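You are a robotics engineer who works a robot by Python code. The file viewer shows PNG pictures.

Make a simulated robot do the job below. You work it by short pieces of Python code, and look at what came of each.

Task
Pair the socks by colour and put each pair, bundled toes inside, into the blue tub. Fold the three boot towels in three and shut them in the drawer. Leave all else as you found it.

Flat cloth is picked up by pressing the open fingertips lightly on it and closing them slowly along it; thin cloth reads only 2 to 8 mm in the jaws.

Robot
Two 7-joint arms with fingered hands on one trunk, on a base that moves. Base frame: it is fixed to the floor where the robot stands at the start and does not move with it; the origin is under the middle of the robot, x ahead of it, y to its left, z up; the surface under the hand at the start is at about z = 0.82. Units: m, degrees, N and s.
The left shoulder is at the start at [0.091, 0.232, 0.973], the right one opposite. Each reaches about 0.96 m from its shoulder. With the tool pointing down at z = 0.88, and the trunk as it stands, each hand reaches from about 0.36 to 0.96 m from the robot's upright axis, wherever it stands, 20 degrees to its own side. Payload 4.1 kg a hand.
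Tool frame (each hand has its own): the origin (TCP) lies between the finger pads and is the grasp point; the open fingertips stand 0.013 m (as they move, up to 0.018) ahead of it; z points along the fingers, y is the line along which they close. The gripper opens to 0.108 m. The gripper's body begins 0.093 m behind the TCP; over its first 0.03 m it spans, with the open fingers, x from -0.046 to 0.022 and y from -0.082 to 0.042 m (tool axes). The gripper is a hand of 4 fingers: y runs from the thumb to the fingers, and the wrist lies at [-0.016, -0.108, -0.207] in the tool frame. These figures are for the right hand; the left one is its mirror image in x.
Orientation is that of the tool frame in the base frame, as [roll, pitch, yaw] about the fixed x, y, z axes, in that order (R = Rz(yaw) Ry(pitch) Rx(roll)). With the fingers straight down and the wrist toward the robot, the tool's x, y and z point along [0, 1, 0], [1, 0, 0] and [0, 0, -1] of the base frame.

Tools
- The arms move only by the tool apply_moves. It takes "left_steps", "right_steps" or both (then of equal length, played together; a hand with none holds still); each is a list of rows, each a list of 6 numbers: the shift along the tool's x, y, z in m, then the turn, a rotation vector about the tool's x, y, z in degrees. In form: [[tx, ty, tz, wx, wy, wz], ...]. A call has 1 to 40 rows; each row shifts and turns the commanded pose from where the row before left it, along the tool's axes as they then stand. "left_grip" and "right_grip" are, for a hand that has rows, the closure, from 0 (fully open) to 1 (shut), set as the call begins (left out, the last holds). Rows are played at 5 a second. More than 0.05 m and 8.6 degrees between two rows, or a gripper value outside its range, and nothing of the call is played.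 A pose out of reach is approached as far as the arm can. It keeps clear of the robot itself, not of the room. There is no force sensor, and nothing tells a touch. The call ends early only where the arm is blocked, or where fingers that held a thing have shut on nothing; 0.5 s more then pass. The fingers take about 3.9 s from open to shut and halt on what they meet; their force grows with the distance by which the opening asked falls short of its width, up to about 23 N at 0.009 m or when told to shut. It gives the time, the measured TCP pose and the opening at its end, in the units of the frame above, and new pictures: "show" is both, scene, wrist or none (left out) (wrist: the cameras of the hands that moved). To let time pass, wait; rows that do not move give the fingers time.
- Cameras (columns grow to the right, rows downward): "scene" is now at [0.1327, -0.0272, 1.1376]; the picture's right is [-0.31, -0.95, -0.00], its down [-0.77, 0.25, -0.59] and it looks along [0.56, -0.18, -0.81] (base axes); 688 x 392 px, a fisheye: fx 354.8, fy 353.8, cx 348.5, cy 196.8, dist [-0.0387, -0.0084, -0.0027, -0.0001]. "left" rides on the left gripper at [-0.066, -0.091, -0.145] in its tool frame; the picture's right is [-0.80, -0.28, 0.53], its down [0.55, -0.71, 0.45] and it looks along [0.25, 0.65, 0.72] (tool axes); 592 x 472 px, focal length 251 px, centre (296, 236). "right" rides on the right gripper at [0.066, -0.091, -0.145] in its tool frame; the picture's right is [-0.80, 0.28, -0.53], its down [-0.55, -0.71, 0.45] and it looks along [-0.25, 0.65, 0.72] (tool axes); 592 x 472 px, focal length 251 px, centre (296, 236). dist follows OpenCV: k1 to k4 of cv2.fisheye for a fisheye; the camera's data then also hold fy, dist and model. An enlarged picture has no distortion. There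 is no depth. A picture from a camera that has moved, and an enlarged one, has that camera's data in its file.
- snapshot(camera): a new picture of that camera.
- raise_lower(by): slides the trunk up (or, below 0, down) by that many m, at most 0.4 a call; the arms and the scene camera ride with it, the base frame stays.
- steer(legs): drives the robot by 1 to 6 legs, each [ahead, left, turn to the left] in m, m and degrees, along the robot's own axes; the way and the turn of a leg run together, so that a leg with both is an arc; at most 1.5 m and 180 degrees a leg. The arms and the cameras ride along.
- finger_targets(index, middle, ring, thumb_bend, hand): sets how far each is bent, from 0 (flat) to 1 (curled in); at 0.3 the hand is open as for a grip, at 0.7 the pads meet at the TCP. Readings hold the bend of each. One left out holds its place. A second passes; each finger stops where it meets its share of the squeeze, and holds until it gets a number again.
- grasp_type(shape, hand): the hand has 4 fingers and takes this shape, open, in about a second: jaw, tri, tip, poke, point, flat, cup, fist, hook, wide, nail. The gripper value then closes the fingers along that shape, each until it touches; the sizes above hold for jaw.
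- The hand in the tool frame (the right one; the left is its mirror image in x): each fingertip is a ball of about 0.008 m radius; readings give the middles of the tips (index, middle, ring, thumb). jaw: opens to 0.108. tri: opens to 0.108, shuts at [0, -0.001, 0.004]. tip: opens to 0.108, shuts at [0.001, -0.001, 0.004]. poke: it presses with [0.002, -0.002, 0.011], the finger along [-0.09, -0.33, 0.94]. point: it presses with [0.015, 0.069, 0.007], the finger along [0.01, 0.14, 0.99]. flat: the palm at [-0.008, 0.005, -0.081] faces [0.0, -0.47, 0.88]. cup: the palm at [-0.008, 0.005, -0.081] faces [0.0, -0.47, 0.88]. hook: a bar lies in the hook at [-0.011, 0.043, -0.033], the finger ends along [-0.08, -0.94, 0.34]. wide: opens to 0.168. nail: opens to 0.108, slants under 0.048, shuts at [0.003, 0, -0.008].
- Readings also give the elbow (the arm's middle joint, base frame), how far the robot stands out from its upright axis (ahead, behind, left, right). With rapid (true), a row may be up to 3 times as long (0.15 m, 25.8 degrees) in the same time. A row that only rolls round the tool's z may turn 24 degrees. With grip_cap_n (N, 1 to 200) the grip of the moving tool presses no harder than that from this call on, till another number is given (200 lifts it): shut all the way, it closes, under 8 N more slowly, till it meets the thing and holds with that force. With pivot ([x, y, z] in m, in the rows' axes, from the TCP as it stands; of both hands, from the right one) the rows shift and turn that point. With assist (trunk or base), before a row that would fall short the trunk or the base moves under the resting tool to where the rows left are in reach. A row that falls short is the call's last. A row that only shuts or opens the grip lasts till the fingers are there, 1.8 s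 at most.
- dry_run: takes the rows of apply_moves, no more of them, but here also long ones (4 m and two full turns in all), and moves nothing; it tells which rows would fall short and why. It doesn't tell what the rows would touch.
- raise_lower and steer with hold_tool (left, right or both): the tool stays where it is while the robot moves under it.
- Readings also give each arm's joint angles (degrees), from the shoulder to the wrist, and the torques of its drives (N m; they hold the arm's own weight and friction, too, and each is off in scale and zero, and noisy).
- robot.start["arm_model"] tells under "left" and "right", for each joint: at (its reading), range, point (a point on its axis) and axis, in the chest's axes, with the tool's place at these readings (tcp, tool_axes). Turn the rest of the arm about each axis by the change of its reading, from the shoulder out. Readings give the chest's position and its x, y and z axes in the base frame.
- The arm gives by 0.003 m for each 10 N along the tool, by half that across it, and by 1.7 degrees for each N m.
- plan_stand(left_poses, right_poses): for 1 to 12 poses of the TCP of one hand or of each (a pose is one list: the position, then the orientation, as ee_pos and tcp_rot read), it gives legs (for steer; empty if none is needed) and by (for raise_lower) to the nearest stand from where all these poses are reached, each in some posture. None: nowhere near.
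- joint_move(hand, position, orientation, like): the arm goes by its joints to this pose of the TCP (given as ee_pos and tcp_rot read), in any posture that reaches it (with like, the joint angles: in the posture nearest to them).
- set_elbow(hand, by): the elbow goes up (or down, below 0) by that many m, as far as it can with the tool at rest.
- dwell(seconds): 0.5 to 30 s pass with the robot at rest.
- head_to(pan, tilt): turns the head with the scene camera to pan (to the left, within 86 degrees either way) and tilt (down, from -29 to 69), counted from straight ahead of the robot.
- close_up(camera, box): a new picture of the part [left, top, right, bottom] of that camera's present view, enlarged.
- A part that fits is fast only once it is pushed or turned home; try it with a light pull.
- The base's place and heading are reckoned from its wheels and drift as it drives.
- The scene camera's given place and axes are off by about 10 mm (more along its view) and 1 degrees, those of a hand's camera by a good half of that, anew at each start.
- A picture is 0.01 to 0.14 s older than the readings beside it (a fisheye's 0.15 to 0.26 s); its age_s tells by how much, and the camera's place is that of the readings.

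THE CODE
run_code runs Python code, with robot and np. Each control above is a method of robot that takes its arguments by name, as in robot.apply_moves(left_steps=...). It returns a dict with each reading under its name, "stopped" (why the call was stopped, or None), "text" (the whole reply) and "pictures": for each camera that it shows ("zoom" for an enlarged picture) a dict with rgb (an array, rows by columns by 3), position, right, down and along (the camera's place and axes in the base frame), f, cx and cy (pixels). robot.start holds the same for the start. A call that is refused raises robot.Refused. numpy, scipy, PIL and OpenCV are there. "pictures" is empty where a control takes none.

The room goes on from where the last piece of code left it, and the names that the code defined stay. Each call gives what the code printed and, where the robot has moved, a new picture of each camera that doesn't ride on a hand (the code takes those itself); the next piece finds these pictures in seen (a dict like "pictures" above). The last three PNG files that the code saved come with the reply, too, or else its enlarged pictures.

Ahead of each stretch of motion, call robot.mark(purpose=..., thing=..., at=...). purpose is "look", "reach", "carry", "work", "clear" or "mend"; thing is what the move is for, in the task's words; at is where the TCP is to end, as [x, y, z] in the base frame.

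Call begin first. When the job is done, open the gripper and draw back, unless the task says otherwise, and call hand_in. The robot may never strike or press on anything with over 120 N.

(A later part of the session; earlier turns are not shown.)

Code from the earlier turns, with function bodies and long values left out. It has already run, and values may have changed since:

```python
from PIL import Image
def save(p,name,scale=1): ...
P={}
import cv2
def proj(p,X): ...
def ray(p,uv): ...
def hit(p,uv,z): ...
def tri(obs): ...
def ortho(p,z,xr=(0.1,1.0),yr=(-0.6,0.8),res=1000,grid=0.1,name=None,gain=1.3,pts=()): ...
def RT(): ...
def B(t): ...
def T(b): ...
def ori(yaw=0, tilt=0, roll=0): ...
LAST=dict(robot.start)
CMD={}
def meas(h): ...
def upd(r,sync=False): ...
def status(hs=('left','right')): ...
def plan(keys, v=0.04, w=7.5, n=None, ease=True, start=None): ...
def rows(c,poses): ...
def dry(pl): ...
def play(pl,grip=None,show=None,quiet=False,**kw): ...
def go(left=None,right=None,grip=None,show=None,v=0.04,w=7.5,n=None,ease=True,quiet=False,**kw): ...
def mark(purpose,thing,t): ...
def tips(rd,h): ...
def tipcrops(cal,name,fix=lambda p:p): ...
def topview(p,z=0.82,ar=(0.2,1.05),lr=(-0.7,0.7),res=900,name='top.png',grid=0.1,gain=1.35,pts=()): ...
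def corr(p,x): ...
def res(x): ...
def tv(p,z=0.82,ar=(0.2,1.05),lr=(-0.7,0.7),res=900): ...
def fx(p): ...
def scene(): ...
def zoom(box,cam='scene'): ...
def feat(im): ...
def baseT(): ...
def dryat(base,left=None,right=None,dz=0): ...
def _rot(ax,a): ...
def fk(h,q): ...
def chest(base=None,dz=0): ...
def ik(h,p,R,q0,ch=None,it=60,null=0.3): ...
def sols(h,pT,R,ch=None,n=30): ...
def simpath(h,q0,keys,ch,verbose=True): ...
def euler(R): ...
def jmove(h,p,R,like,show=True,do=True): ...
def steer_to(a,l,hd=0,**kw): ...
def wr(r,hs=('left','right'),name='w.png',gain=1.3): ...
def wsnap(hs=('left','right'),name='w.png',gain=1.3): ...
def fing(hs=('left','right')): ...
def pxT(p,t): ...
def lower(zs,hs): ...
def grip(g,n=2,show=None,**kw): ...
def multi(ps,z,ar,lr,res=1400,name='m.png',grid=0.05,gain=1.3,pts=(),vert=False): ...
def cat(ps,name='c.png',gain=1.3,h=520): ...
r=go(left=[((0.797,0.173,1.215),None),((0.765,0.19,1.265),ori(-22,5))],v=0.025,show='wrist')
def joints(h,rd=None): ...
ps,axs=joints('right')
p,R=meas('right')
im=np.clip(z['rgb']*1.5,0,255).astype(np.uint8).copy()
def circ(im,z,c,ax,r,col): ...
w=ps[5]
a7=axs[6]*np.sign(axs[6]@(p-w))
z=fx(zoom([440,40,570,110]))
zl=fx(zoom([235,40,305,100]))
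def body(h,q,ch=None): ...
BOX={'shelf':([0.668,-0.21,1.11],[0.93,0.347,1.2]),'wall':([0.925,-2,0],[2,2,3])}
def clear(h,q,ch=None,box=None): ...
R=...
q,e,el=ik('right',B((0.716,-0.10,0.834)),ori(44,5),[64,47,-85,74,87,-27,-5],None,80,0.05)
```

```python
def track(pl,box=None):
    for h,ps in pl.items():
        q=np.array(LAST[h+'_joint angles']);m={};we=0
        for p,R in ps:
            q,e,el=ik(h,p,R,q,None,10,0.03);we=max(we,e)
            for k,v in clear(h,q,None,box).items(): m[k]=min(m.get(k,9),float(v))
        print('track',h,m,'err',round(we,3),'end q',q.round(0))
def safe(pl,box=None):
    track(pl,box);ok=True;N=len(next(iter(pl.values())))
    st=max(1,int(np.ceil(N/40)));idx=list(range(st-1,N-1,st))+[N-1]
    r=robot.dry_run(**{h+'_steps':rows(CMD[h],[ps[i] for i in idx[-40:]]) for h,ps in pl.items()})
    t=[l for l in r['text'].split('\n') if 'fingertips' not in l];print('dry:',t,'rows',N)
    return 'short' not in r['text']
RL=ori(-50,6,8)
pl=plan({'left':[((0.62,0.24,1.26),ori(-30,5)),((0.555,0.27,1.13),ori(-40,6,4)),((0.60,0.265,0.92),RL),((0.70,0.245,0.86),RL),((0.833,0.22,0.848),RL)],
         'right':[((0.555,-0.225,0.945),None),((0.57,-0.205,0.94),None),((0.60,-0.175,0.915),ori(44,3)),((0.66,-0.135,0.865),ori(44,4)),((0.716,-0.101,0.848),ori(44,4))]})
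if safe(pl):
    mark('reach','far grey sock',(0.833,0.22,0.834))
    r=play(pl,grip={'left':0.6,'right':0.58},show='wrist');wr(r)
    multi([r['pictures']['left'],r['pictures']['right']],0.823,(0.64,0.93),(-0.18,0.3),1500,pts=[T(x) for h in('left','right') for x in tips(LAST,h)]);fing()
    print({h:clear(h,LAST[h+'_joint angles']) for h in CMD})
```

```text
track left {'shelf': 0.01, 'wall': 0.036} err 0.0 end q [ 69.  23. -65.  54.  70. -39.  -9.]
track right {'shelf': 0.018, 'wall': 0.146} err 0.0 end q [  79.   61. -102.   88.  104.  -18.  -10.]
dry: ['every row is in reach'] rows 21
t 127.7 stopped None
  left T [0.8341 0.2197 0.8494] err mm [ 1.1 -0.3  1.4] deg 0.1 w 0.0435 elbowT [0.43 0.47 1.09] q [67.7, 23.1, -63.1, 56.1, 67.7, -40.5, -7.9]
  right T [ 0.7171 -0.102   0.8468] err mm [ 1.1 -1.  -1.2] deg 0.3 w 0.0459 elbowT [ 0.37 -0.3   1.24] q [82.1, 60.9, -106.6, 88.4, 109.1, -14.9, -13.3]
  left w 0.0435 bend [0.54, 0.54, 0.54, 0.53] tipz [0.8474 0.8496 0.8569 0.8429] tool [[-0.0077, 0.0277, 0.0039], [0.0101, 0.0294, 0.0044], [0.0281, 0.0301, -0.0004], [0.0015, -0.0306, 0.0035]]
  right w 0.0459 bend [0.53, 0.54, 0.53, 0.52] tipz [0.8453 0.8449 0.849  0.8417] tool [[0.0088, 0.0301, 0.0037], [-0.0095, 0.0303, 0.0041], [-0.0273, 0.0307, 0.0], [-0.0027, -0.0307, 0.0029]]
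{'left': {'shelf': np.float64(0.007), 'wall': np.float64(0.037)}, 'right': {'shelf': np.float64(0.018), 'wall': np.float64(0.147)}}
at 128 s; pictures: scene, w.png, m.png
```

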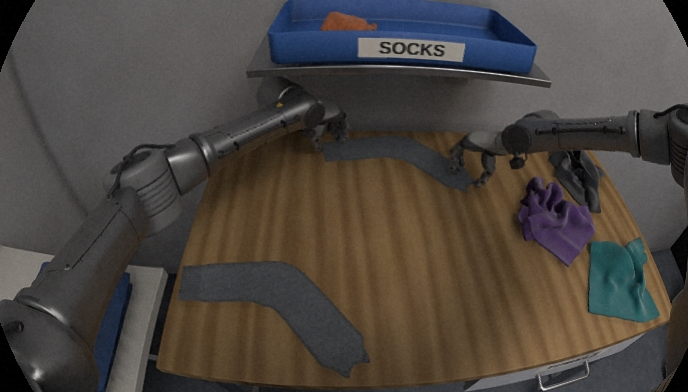

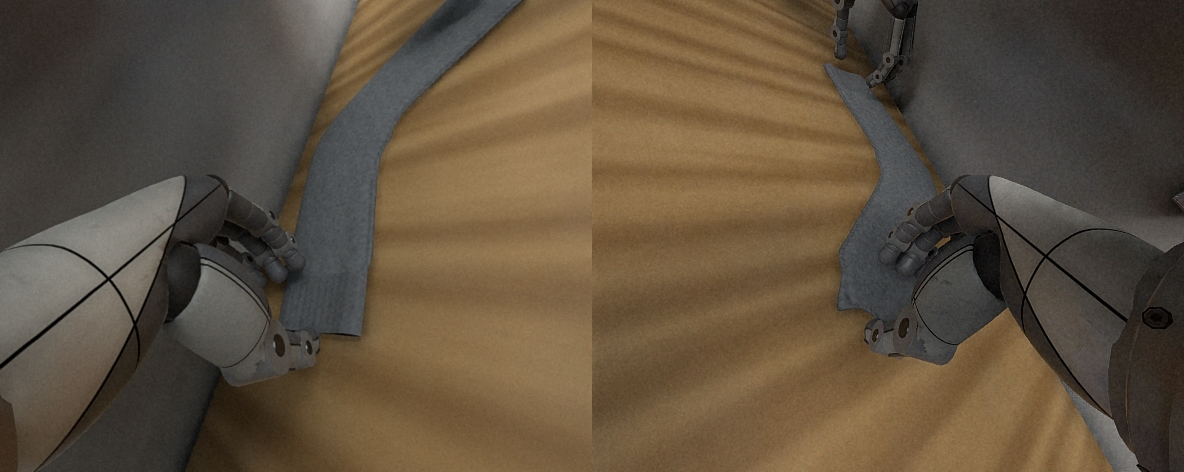

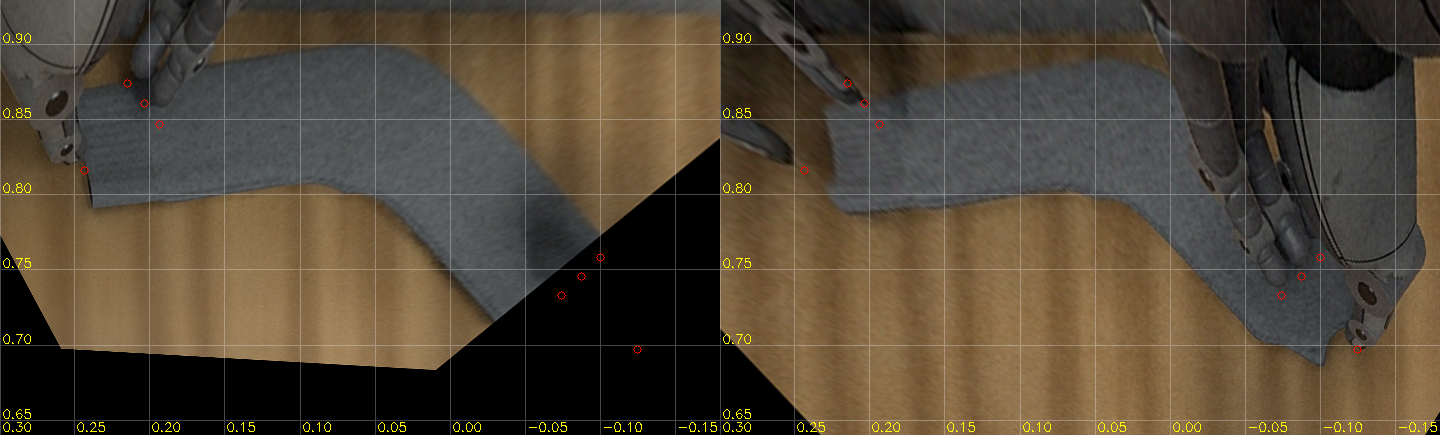

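```python
RL=ori(-50,3,5)
go(left=[((0.830,0.219,0.8315),RL)],right=[((0.720,-0.098,0.8315),ori(44,2))],n=3);fing()
go(left=[((0.838,0.208,0.8315),RL)],right=[((0.730,-0.088,0.8315),ori(44,2))],grip={'left':1,'right':1},n=9,ease=False);fing()
cat([zoom([200,140,480,420],'left'),zoom([140,140,420,420],'right'),zoom([300,90,500,210])])
```

```text
t 128.8 stopped None
  left T [0.8302 0.2184 0.834 ] err mm [ 0.2 -0.6  2.5] deg 0.1 w 0.0439 elbowT [0.43 0.44 1.09] q [69.3, 19.6, -62.5, 48.3, 74.5, -43.2, -14.4]
  right T [ 0.7211 -0.0981  0.8338] err mm [ 1.1 -0.1  2.3] deg 0.4 w 0.0459 elbowT [ 0.38 -0.29  1.23] q [82.1, 58.0, -107.6, 85.1, 110.8, -16.5, -13.8]
  left w 0.0439 bend [0.54, 0.54, 0.54, 0.53] tipz [0.8309 0.832  0.8384 0.8303] tool [[-0.0077, 0.0277, 0.0039], [0.0101, 0.0294, 0.0044], [0.0281, 0.0301, -0.0004], [0.0021, -0.029, 0.0024]]
  right w 0.0459 bend [0.54, 0.54, 0.53, 0.52] tipz [0.8311 0.8307 0.8347 0.8299] tool [[0.0088, 0.0301, 0.0037], [-0.0095, 0.0303, 0.0041], [-0.0273, 0.0307, 0.0], [-0.0027, -0.0307, 0.0029]]
t 131.1 stopped None
  left T [0.8386 0.2084 0.8349] err mm [0.6 0.4 3.4] deg 0.2 w 0.0 elbowT [0.44 0.41 1.1 ] q [71.4, 15.8, -61.7, 40.9, 77.3, -43.3, -18.9]
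  right T [ 0.7319 -0.0878  0.8351] err mm [1.9 0.2 3.6] deg 0.3 w 0.0 elbowT [ 0.39 -0.28  1.23] q [81.7, 56.2, -106.2, 82.9, 111.0, -17.5, -14.0]
  left w 0.0 bend [0.7, 0.7, 0.72, 0.7] tipz [0.831  0.8307 0.8365 0.829 ] tool [[-0.0089, 0.002, 0.0032], [0.0085, 0.004, 0.0052], [0.0286, 0.0003, 0.0009], [-0.0013, -0.01, 0.0053]]
  right w 0.0 bend [0.71, 0.71, 0.71, 0.7] tipz [0.8322 0.8297 0.8353 0.8296] tool [[0.0095, 0.0003, 0.0029], [-0.0094, 0.0016, 0.0054], [-0.0266, 0.0009, -0.0003], [0.0002, -0.0123, 0.005]]
at 132 s; pictures: scene, c.png
```

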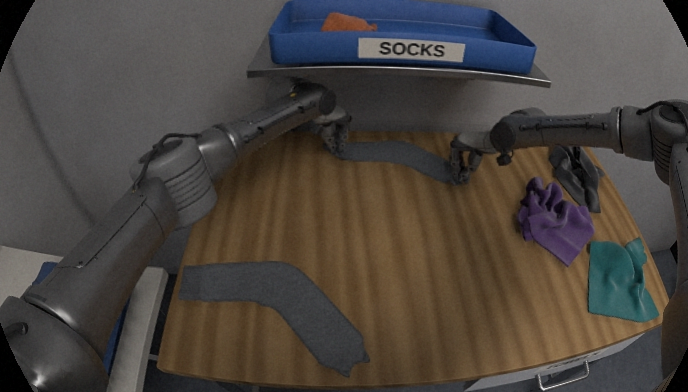

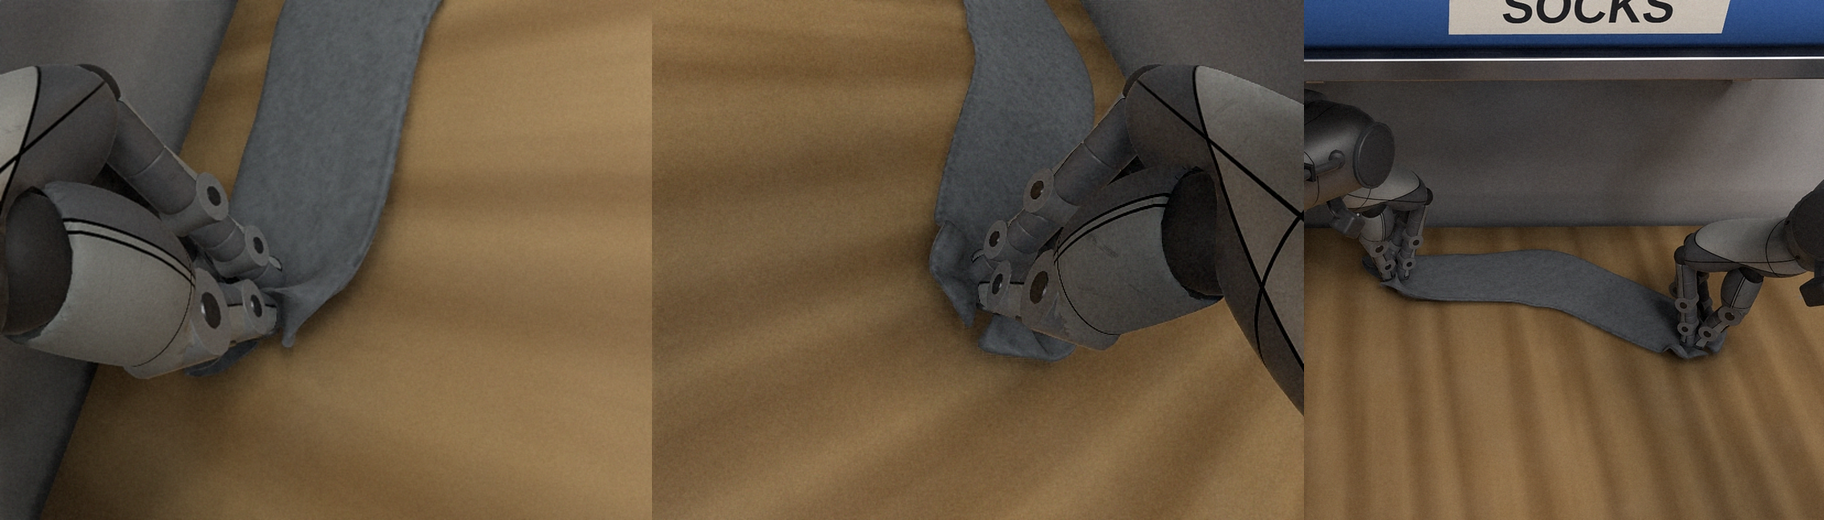

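```python
pl=plan({'left':[((0.81,0.218,0.845),ori(-52,5,5)),((0.70,0.30,0.853),ori(-62,3,3)),((0.645,0.40,0.905),ori(-72,0)),((0.617,0.452,0.937),ori(-76,0))],
         'right':[((0.705,-0.072,0.845),ori(44,2)),((0.59,0.012,0.853),ori(43,1)),((0.525,0.118,0.905),ori(41,0)),((0.49,0.173,0.937),ori(40,0))]},v=0.03)
if safe(pl):
    mark('carry','grey sock onto its mate',(0.455,0.476,0.839))
    r=play(pl)
    cat([zoom([100,0,560,420],'left'),zoom([60,0,500,420],'right'),zoom([130,140,420,390])],'c0.png')
    if not r['stopped']:
        steer_to(-0.13,0.18);status()
        W=wsnap()
        multi([fx(zoom([180,170,420,380])),W['left'],W['right']],0.826,(0.25,0.6),(0.12,0.55),1300)
```

```text
track left {'shelf': 0.007, 'wall': 0.043} err 0.0 end q [ 55.  66. -51. 100. 104. -62. -38.]
track right {'shelf': 0.018, 'wall': 0.144} err 0.069 end q [ 142.    4. -146.  129.  163.   36.    9.]
dry: ['every row is in reach'] rows 14
t 137.0 stopped None
  left T [0.6171 0.4527 0.9384] err mm [0.1 0.7 1.4] deg 0.4 w 0.0 elbowT [0.3  0.72 1.16] q [55.5, 67.1, -51.4, 101.4, 104.7, -61.7, -37.3]
  right T [0.4915 0.1736 0.936 ] err mm [ 1.5  0.6 -1. ] deg 0.2 w 0.0 elbowT [ 0.36 -0.22  1.02] q [48.9, 36.4, -56.9, 134.1, 37.3, -86.7, 50.8]
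base (array([-0.1349,  0.179 ,  0.    ]), np.float64(0.1999999999999993)) None
t 139.1 stopped None
  left T [0.5054 0.4513 0.9371] err mm [0. 0. 0.] deg 0.0 w 0.0 elbowT [0.19 0.72 1.16] q [55.5, 67.0, -51.4, 101.3, 104.7, -61.6, -37.4]
  right T [0.38   0.1721 0.9357] err mm [0. 0. 0.] deg 0.0 w 0.0 elbowT [ 0.25 -0.22  1.02] q [48.9, 36.5, -56.9, 134.1, 37.4, -86.7, 50.7]
at 139 s; pictures: scene, c0.png, w.png, m.png
```

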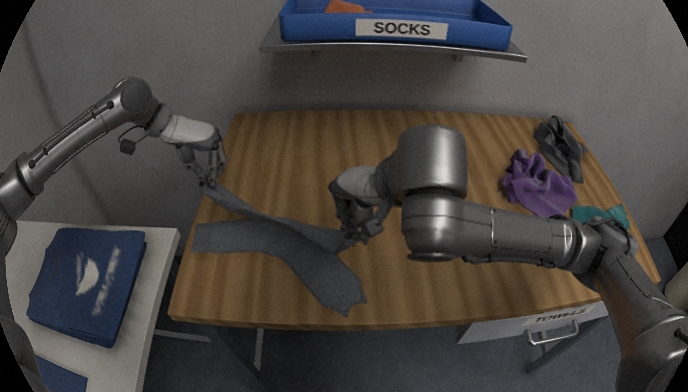

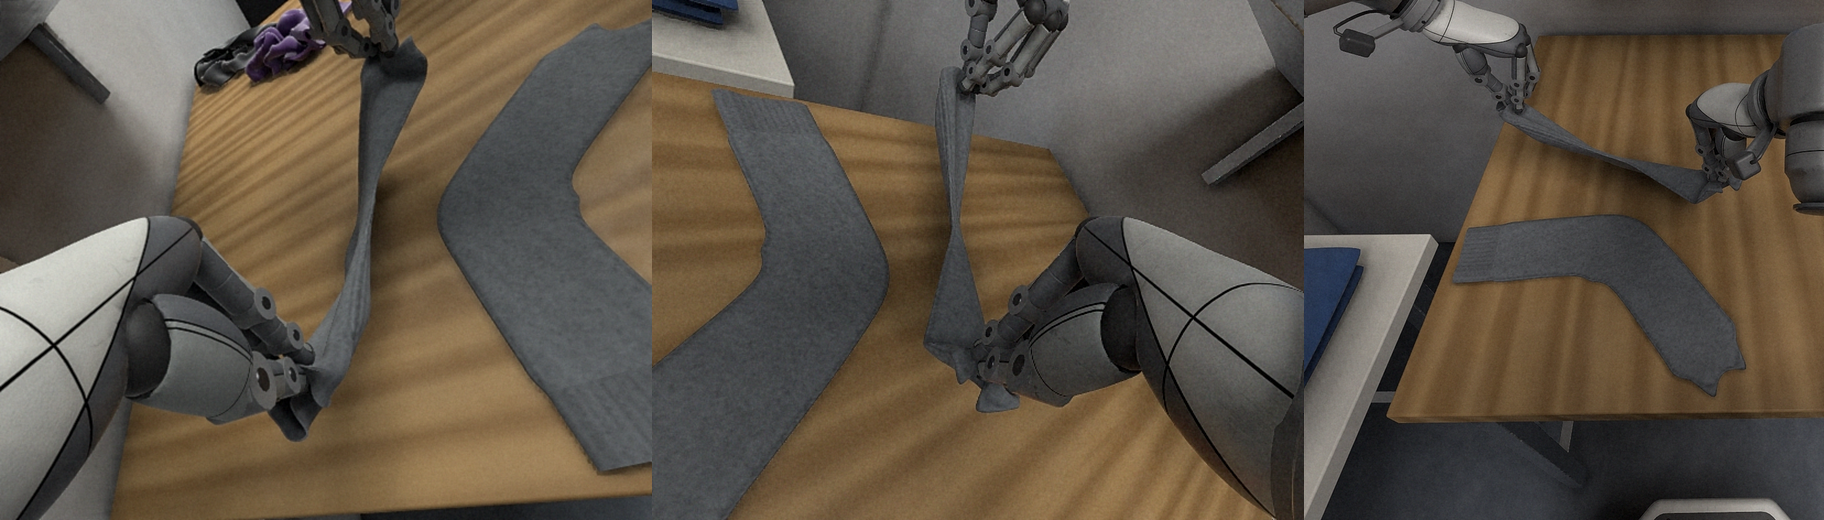

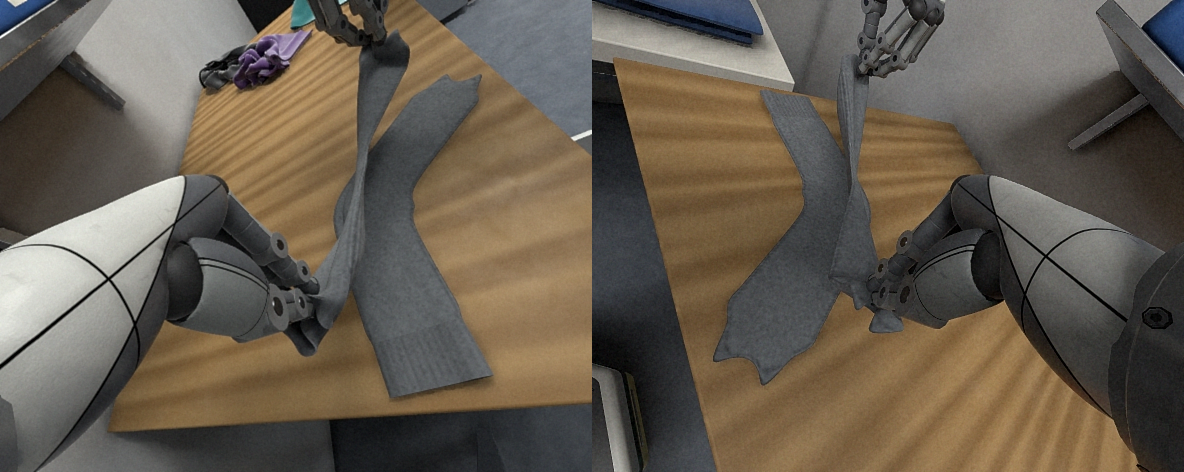

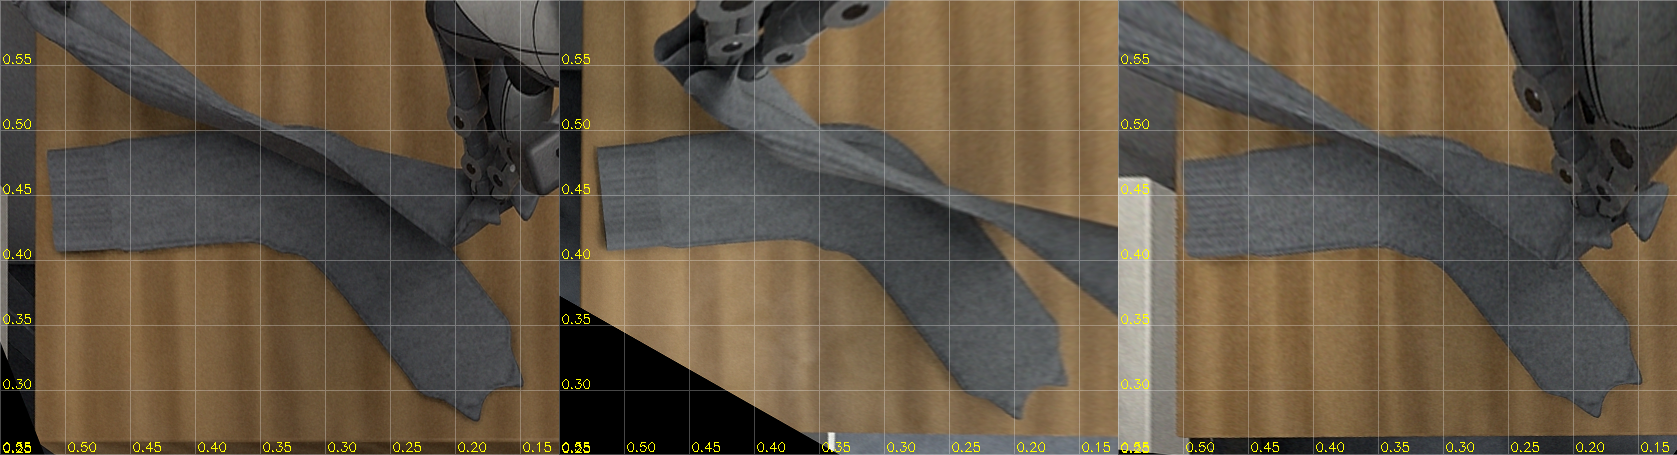

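```python
pl=plan({'left':[((0.478,0.464,0.895),ori(-76,0)),((0.453,0.476,0.839),ori(-76,0))],'right':[((0.352,0.186,0.895),ori(40,0)),((0.326,0.197,0.839),ori(40,0))]},v=0.02)
if safe(pl):
    r=play(pl,show='wrist');W=r['pictures']
    multi([fx(zoom([180,170,420,380])),W['left'],W['right']],0.826,(0.25,0.6),(0.12,0.55),1300,'m0.png')
    mark('work','grey socks, smooth the ends',(0.311,0.184,0.837))
    r=go(left=[((0.450,0.489,0.8365),None)],right=[((0.309,0.183,0.8365),None)],n=7,ease=False,grip={'left':0.6,'right':0.55},show='wrist');fing();W=r['pictures']
    multi([fx(zoom([180,170,420,380])),W['left'],W['right']],0.826,(0.25,0.6),(0.12,0.55),1300)
    cat([zoom([200,140,480,420],'left'),zoom([140,140,420,420],'right'),zoom([290,230,400,330])])
```

```text
track left {'shelf': 0.163, 'wall': 0.372} err 0.0 end q [ 44.  69. -54. 106. 100. -53. -42.]
track right {'shelf': 0.249, 'wall': 0.485} err 0.0 end q [ 39.  32. -69. 132.  19. -82.  54.]
dry: ['every row is in reach'] rows 7
t 141.1 stopped None
  left T [0.4525 0.4758 0.8394] err mm [-0.5 -0.2  0.4] deg 0.4 w 0.0 elbowT [0.14 0.74 1.12] q [43.2, 69.2, -52.8, 106.3, 99.7, -52.7, -41.5]
  right T [0.3254 0.1971 0.8394] err mm [-0.6  0.1  0.4] deg 0.3 w 0.0 elbowT [ 0.2  -0.21  0.95] q [38.5, 31.4, -68.5, 132.0, 19.1, -83.4, 52.3]
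t 143.1 stopped None
  left T [0.4489 0.4885 0.837 ] err mm [-1.1 -0.5  0.5] deg 0.4 w 0.0439 elbowT [0.13 0.75 1.12] q [42.2, 70.2, -52.1, 105.8, 101.0, -52.8, -43.6]
  right T [0.3088 0.1837 0.8367] err mm [-0.2  0.7  0.2] deg 0.2 w 0.0493 elbowT [ 0.18 -0.22  0.94] q [36.2, 33.1, -69.2, 135.0, 16.9, -84.2, 52.9]
  left w 0.0439 bend [0.54, 0.54, 0.54, 0.55] tipz [0.8321 0.8324 0.8373 0.8335] tool [[-0.0094, 0.0292, 0.005], [0.0097, 0.0294, 0.0046], [0.0283, 0.0301, -0.0003], [0.0023, -0.0302, 0.0034]]
  right w 0.0493 bend [0.52, 0.52, 0.52, 0.52] tipz [0.8326 0.8331 0.8363 0.834 ] tool [[0.0092, 0.0315, 0.0041], [-0.0095, 0.0323, 0.0036], [-0.0268, 0.0328, 0.0004], [-0.0023, -0.0331, 0.0027]]
at 143 s; pictures: scene, m0.png, m.png, c.png
```

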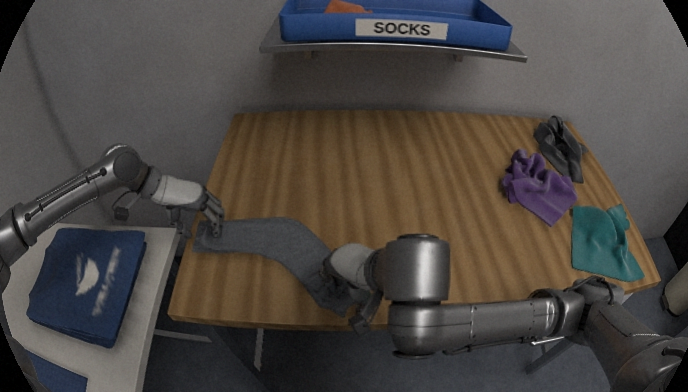

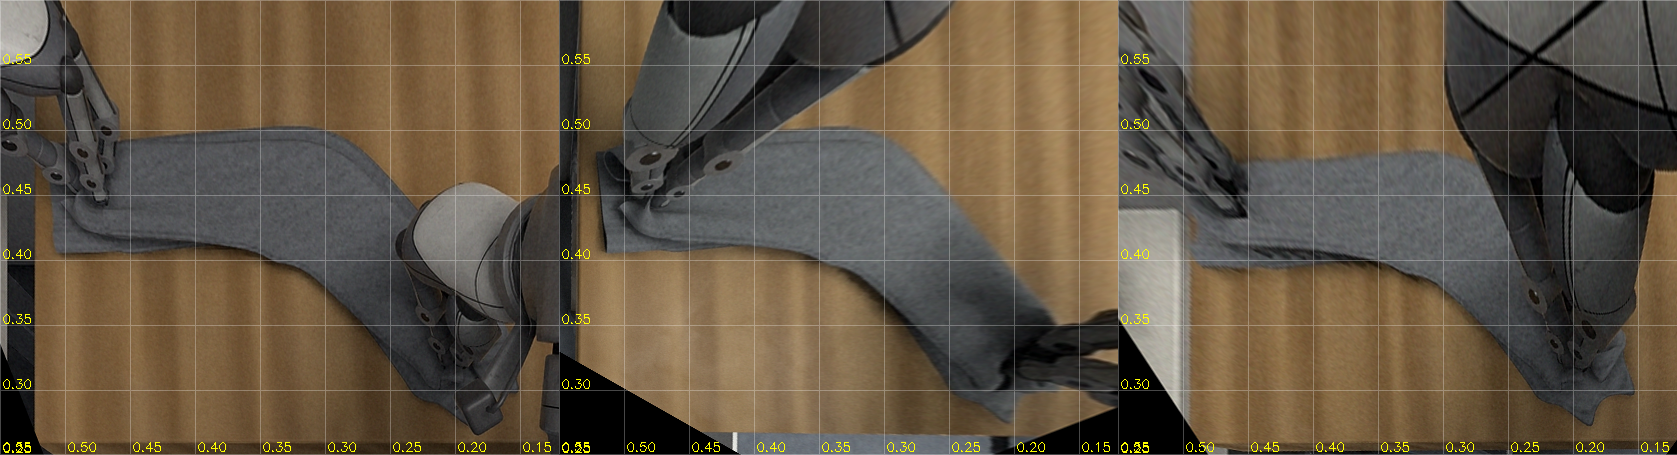

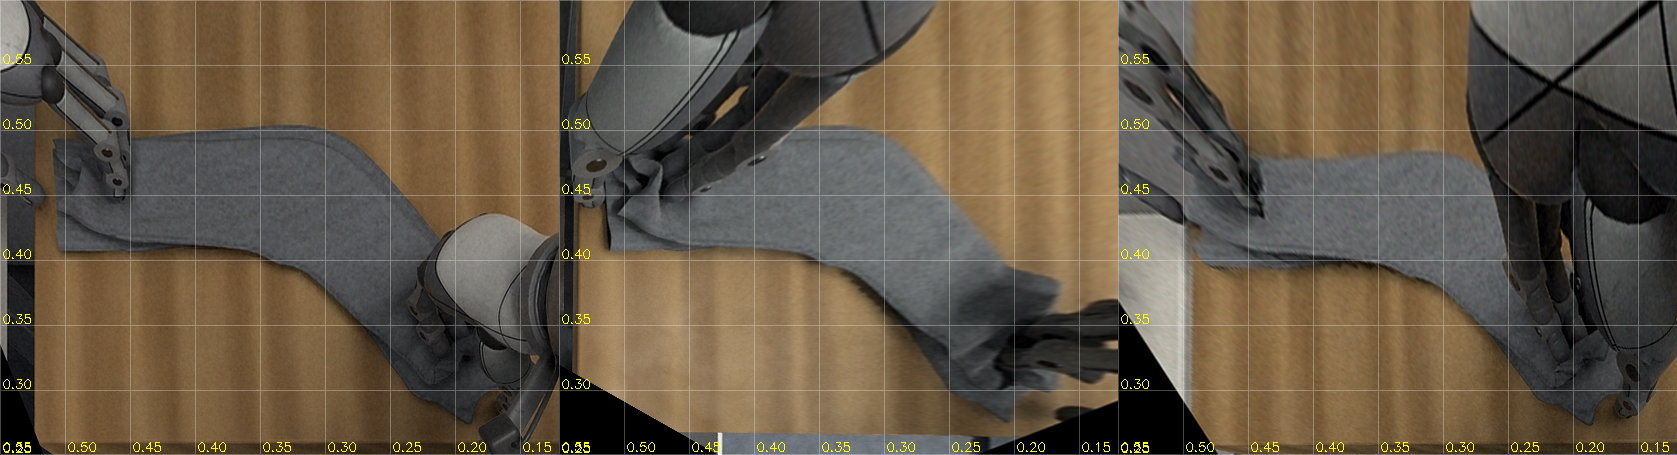

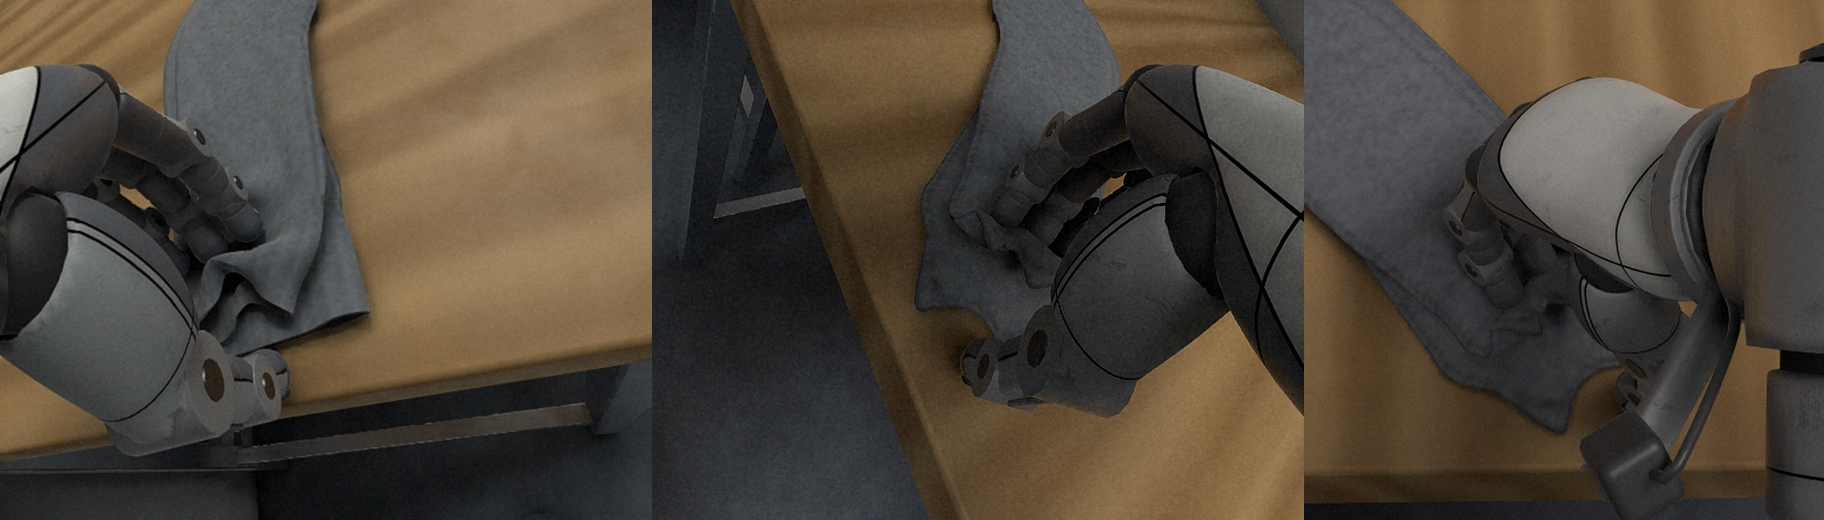

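```python
mark('reach','toes and cuffs of the grey pair',(0.327,0.198,0.8325))
go(left=[((0.450,0.487,0.833),ori(-78,4))],right=[((0.312,0.185,0.8325),ori(40,4))],n=2,quiet=True)
go(left=[((0.452,0.470,0.833),ori(-78,4))],right=[((0.327,0.198,0.8325),ori(40,4))],grip={'left':1,'right':1},n=9,ease=False);fing()
cat([zoom([200,140,480,420],'left'),zoom([140,140,420,420],'right'),zoom([290,230,400,330])],'c0.png')
pl=plan({'right':[((0.34,0.209,0.873),ori(41,2)),((0.385,0.247,0.895),ori(43,0))]},v=0.02)
if safe(pl):
    mark('work','fold the grey toes in',(0.437,0.295,0.848))
    r=play(pl);fing(('right',))
    cat([zoom([140,140,420,420],'right'),zoom([240,0,480,200],'left'),zoom([240,190,400,330])],gain=1.6)
```

```text
t 146.3 stopped None
  left T [0.451  0.4692 0.836 ] err mm [-1.  -0.8  3. ] deg 0.1 w 0.0 elbowT [0.14 0.74 1.12] q [42.0, 68.7, -51.6, 104.6, 104.9, -51.6, -48.3]
  right T [0.3273 0.1978 0.8356] err mm [ 0.3 -0.2  3.1] deg 0.4 w 0.0 elbowT [ 0.18 -0.21  0.94] q [36.2, 32.3, -69.7, 131.9, 12.8, -79.4, 52.8]
  left w 0.0 bend [0.7, 0.71, 0.72, 0.7] tipz [0.832  0.8312 0.8352 0.8312] tool [[-0.0096, 0.0016, 0.0041], [0.0086, 0.0028, 0.005], [0.0276, 0.0006, 0.0008], [0.0001, -0.0151, 0.0037]]
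  right w 0.0 bend [0.7, 0.71, 0.71, 0.7] tipz [0.8315 0.8328 0.835  0.8291] tool [[0.0086, 0.0022, 0.0042], [-0.0096, 0.0031, 0.0031], [-0.0266, 0.0009, 0.0008], [-0.0003, -0.0139, 0.0055]]
track right {'shelf': 0.253, 'wall': 0.475} err 0.0 end q [ 51.  27. -64. 123.  32. -82.  50.]
dry: ['every row is in reach'] rows 7
t 149.0 stopped None
  right T [0.3848 0.2475 0.895 ] err mm [-0.2  0.5  0. ] deg 0.0 w 0.0 elbowT [ 0.26 -0.16  0.99] q [49.8, 26.0, -63.0, 123.6, 31.1, -83.6, 49.4]
  right w 0.0 bend [0.7, 0.71, 0.71, 0.7] tipz [0.8911 0.8913 0.8942 0.8907] tool [[0.0101, 0.0009, 0.0039], [-0.009, 0.0011, 0.0037], [-0.0266, 0.0009, 0.0008], [0.0011, -0.0107, 0.0043]]
at 149 s; pictures: scene, c0.png, c.png
```

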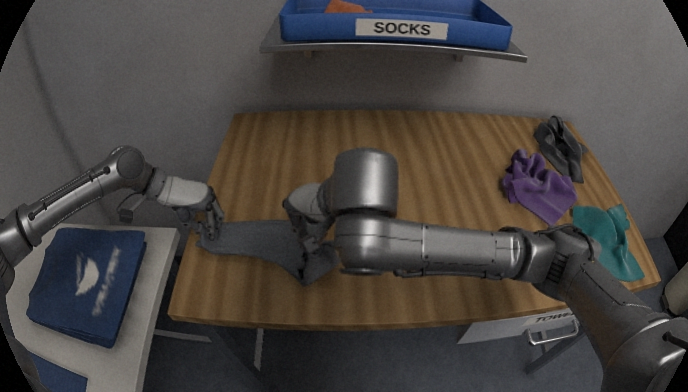

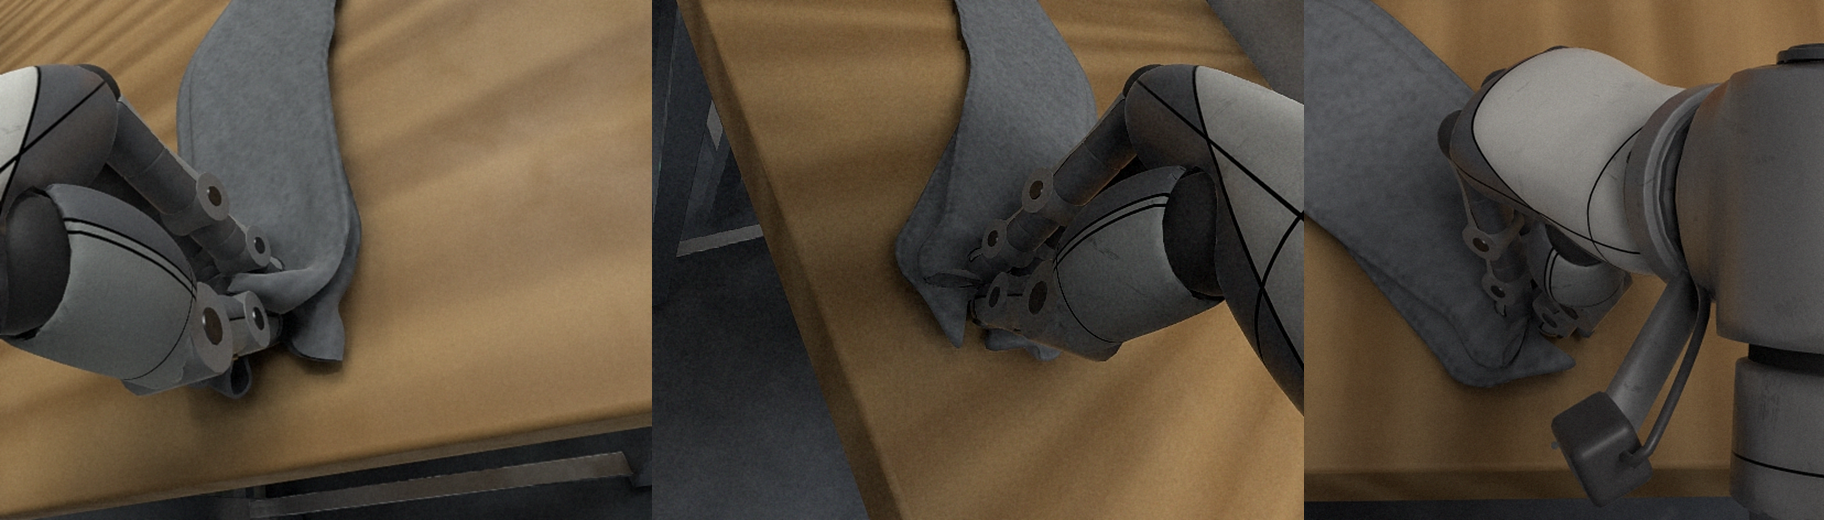

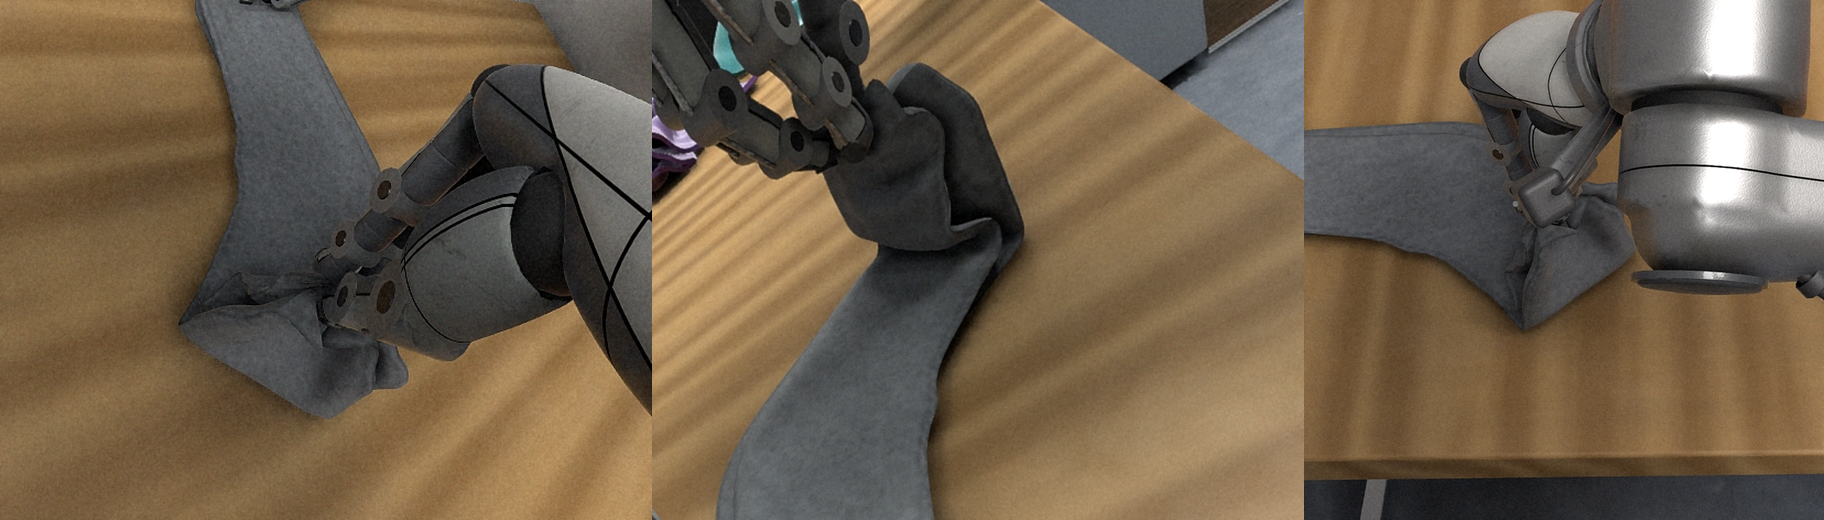

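```python
pl=plan({'right':[((0.42,0.281,0.885),ori(47,-10)),((0.433,0.295,0.848),ori(50,-16))]},v=0.02)
if safe(pl):
    r=play(pl,quiet=True)
    grip({'right':0.65},n=1)
    cat([zoom([140,140,420,420],'right'),zoom([240,0,480,240],'left'),zoom([240,190,400,330])],'c0.png',gain=1.6)
    mark('reach','fold of the grey pair',(0.38,0.255,0.835))
    r=go(right=[((0.430,0.292,0.885),ori(48,-10)),((0.40,0.266,0.893),ori(44,0)),((0.378,0.25,0.87),ori(40,8))],v=0.025,grip={'right':0.63},show='wrist');fing(('right',))
    cat([zoom([140,140,420,420],'right'),zoom([240,0,480,240],'left'),zoom([240,190,400,330])],gain=1.6)
    multi([fx(zoom([240,190,400,330])),r['pictures']['right'],robot.snapshot(camera='left')['pictures']['left']],0.835,(0.3,0.54),(0.16,0.42),2000,gain=1.7,pts=[T(x) for x in tips(LAST,'right')])
```

```text
track right {'shelf': 0.208, 'wall': 0.417} err 0.0 end q [ 61.  16. -66.  97.  50. -81.  36.]
dry: ['every row is in reach'] rows 6
t 152.2 stopped None
  right T [0.433  0.2949 0.8478] err mm [-0.  -0.1 -0.2] deg 0.2 w 0.0384 elbowT [ 0.3  -0.07  1.03] q [59.9, 15.7, -64.6, 97.7, 49.3, -82.0, 35.7]
t 153.9 stopped None
  right T [0.3779 0.2497 0.8701] err mm [-0.1 -0.3  0.1] deg 0.4 w 0.0401 elbowT [ 0.22 -0.17  0.95] q [42.9, 26.2, -67.0, 124.6, 15.4, -78.0, 53.0]
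  right w 0.0401 bend [0.55, 0.55, 0.55, 0.55] tipz [0.8694 0.8708 0.8733 0.8632] tool [[0.0094, 0.028, 0.0047], [-0.0101, 0.0277, 0.0033], [-0.0268, 0.0282, 0.0009], [-0.0019, -0.0282, 0.0029]]
at 154 s; pictures: scene, c0.png, c.png, m.png
```

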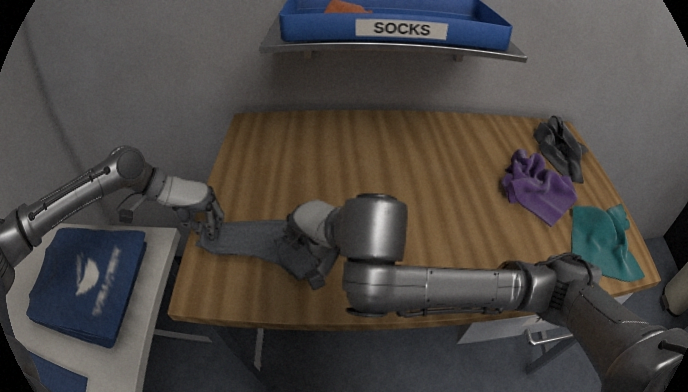

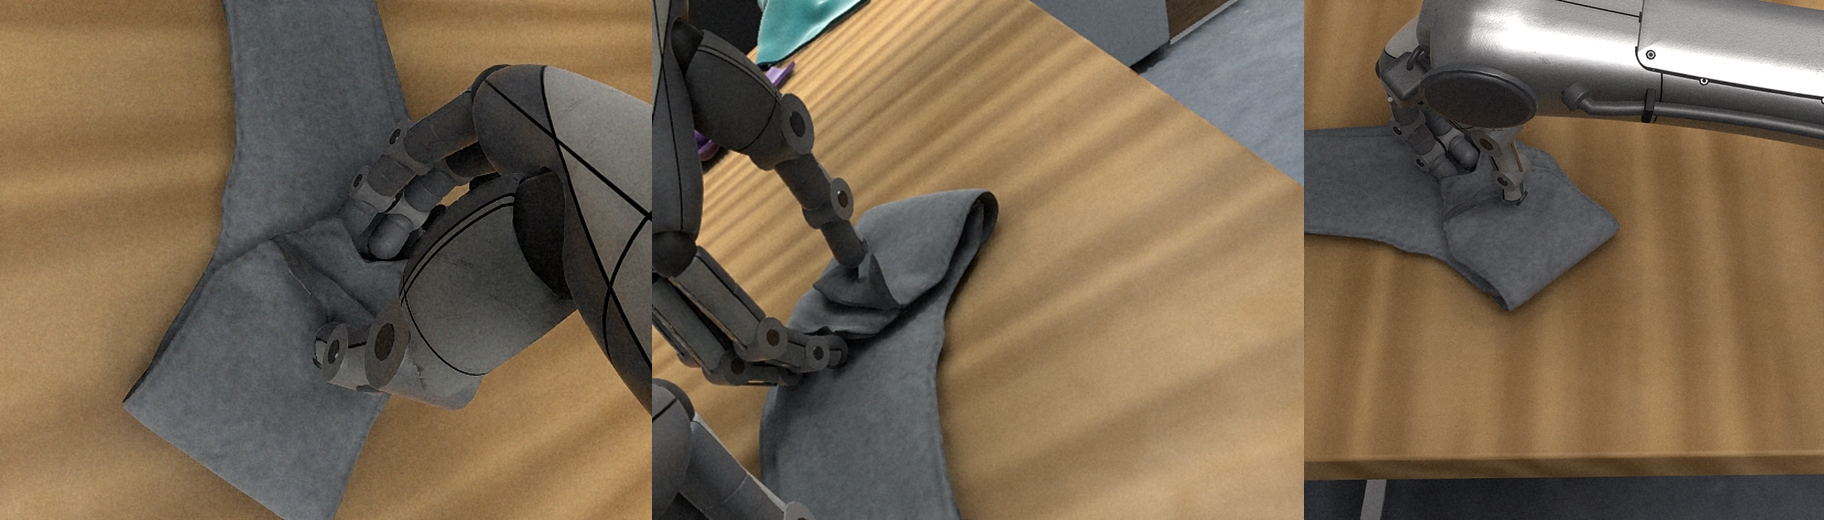

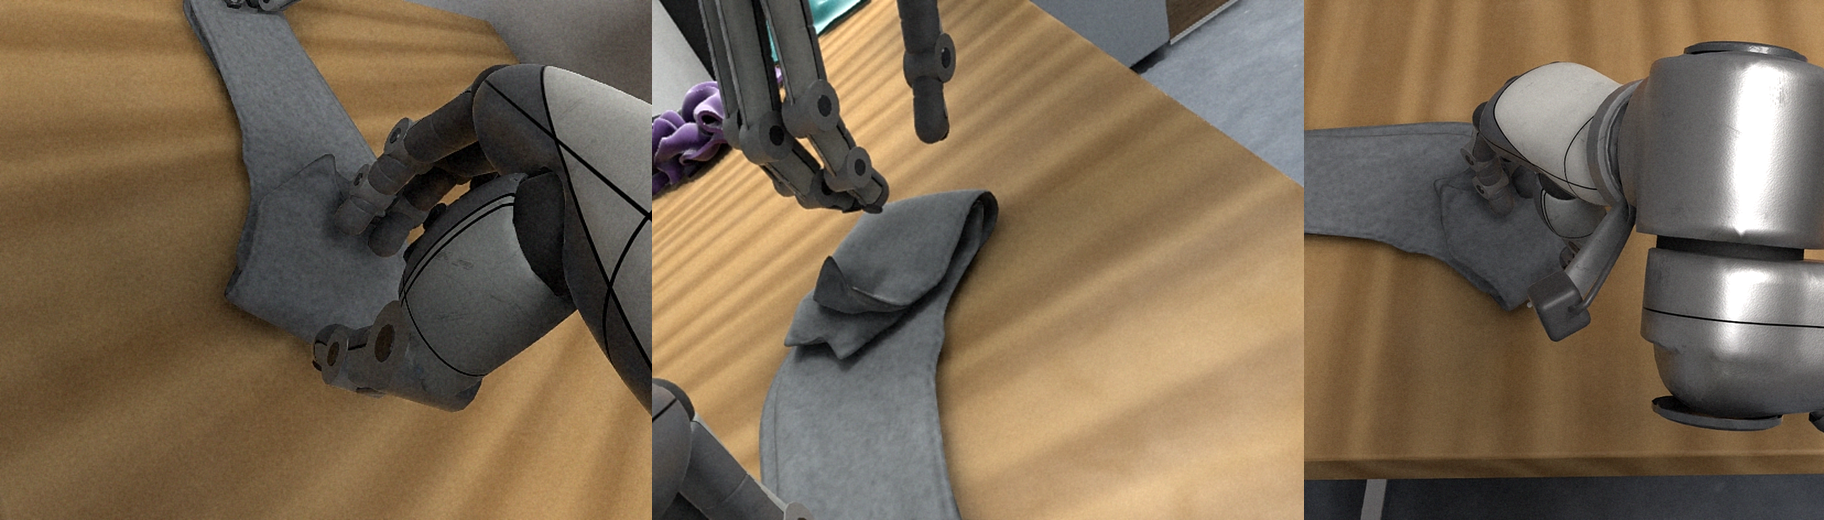

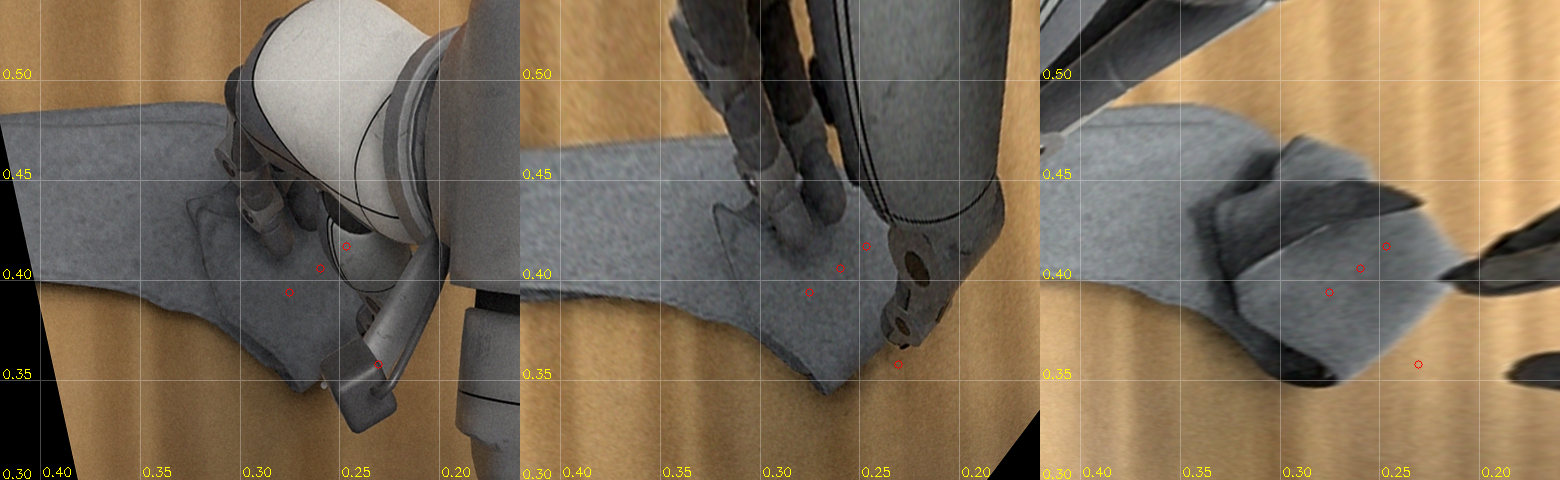

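```python
go(right=[((0.379,0.247,0.835),ori(42,8))],v=0.015,quiet=True)
go(right=[((0.387,0.254,0.835),ori(42,6))],grip={'right':1},n=8,ease=False);fing(('right',))
cat([zoom([140,140,420,420],'right'),zoom([240,0,480,240],'left'),zoom([240,190,400,330])],'c0.png',gain=1.6)
pl=plan({'right':[((0.398,0.265,0.875),ori(47,2)),((0.432,0.305,0.903),ori(62,-3))],'left':[((0.452,0.47,0.84),ori(-82,12)),((0.452,0.472,0.845),ori(-85,20))]},v=0.02)
if safe(pl):
    mark('work','roll the grey pair over its toes',(0.452,0.372,0.853))
    r=play(pl);fing()
    cat([zoom([140,100,440,420],'right'),zoom([200,0,500,320],'left'),zoom([190,170,370,320])],gain=1.6)
```

```text
t 157.5 stopped None
  right T [0.387  0.2544 0.8383] err mm [0.  0.4 3.3] deg 0.4 w 0.0 elbowT [ 0.22 -0.17  0.95] q [42.4, 25.9, -68.0, 119.4, 17.1, -72.7, 49.7]
  right w 0.0 bend [0.7, 0.7, 0.71, 0.7] tipz [0.836  0.8355 0.8379 0.833 ] tool [[0.0091, 0.0074, 0.0031], [-0.0101, 0.0075, 0.0037], [-0.0265, 0.0015, 0.0006], [0.0015, -0.0092, 0.0043]]
track right {'shelf': 0.209, 'wall': 0.432} err 0.0 end q [ 62.  23. -64. 107.  51. -70.  29.]
track left {'shelf': 0.261, 'wall': 0.421} err 0.0 end q [ 36.  64. -40.  92. 125. -61. -73.]
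dry: ['every row is in reach'] rows 7
t 161.2 stopped None
  right T [0.4322 0.3056 0.903 ] err mm [0.2 0.6 0. ] deg 0.4 w 0.0 elbowT [ 0.3  -0.11  1.05] q [61.8, 22.5, -64.2, 107.5, 50.3, -70.9, 29.6]
  left T [0.4507 0.4713 0.8456] err mm [-1.3 -0.7  0.6] deg 0.1 w 0.0 elbowT [0.13 0.74 1.08] q [35.5, 65.3, -39.7, 93.5, 125.7, -60.6, -73.1]
  left w 0.0 bend [0.69, 0.71, 0.72, 0.7] tipz [0.8414 0.8423 0.8451 0.8388] tool [[-0.0096, 0.0043, 0.006], [0.0099, 0.0034, 0.0048], [0.0276, 0.0006, 0.0008], [-0.0011, -0.0105, 0.0034]]
  right w 0.0 bend [0.69, 0.7, 0.72, 0.71] tipz [0.898  0.8987 0.903  0.9004] tool [[0.0107, 0.007, 0.0046], [-0.0111, 0.0062, 0.004], [-0.027, -0.0001, 0.0001], [0.0011, -0.0074, 0.003]]
at 163 s; pictures: scene, c0.png, c.png
```

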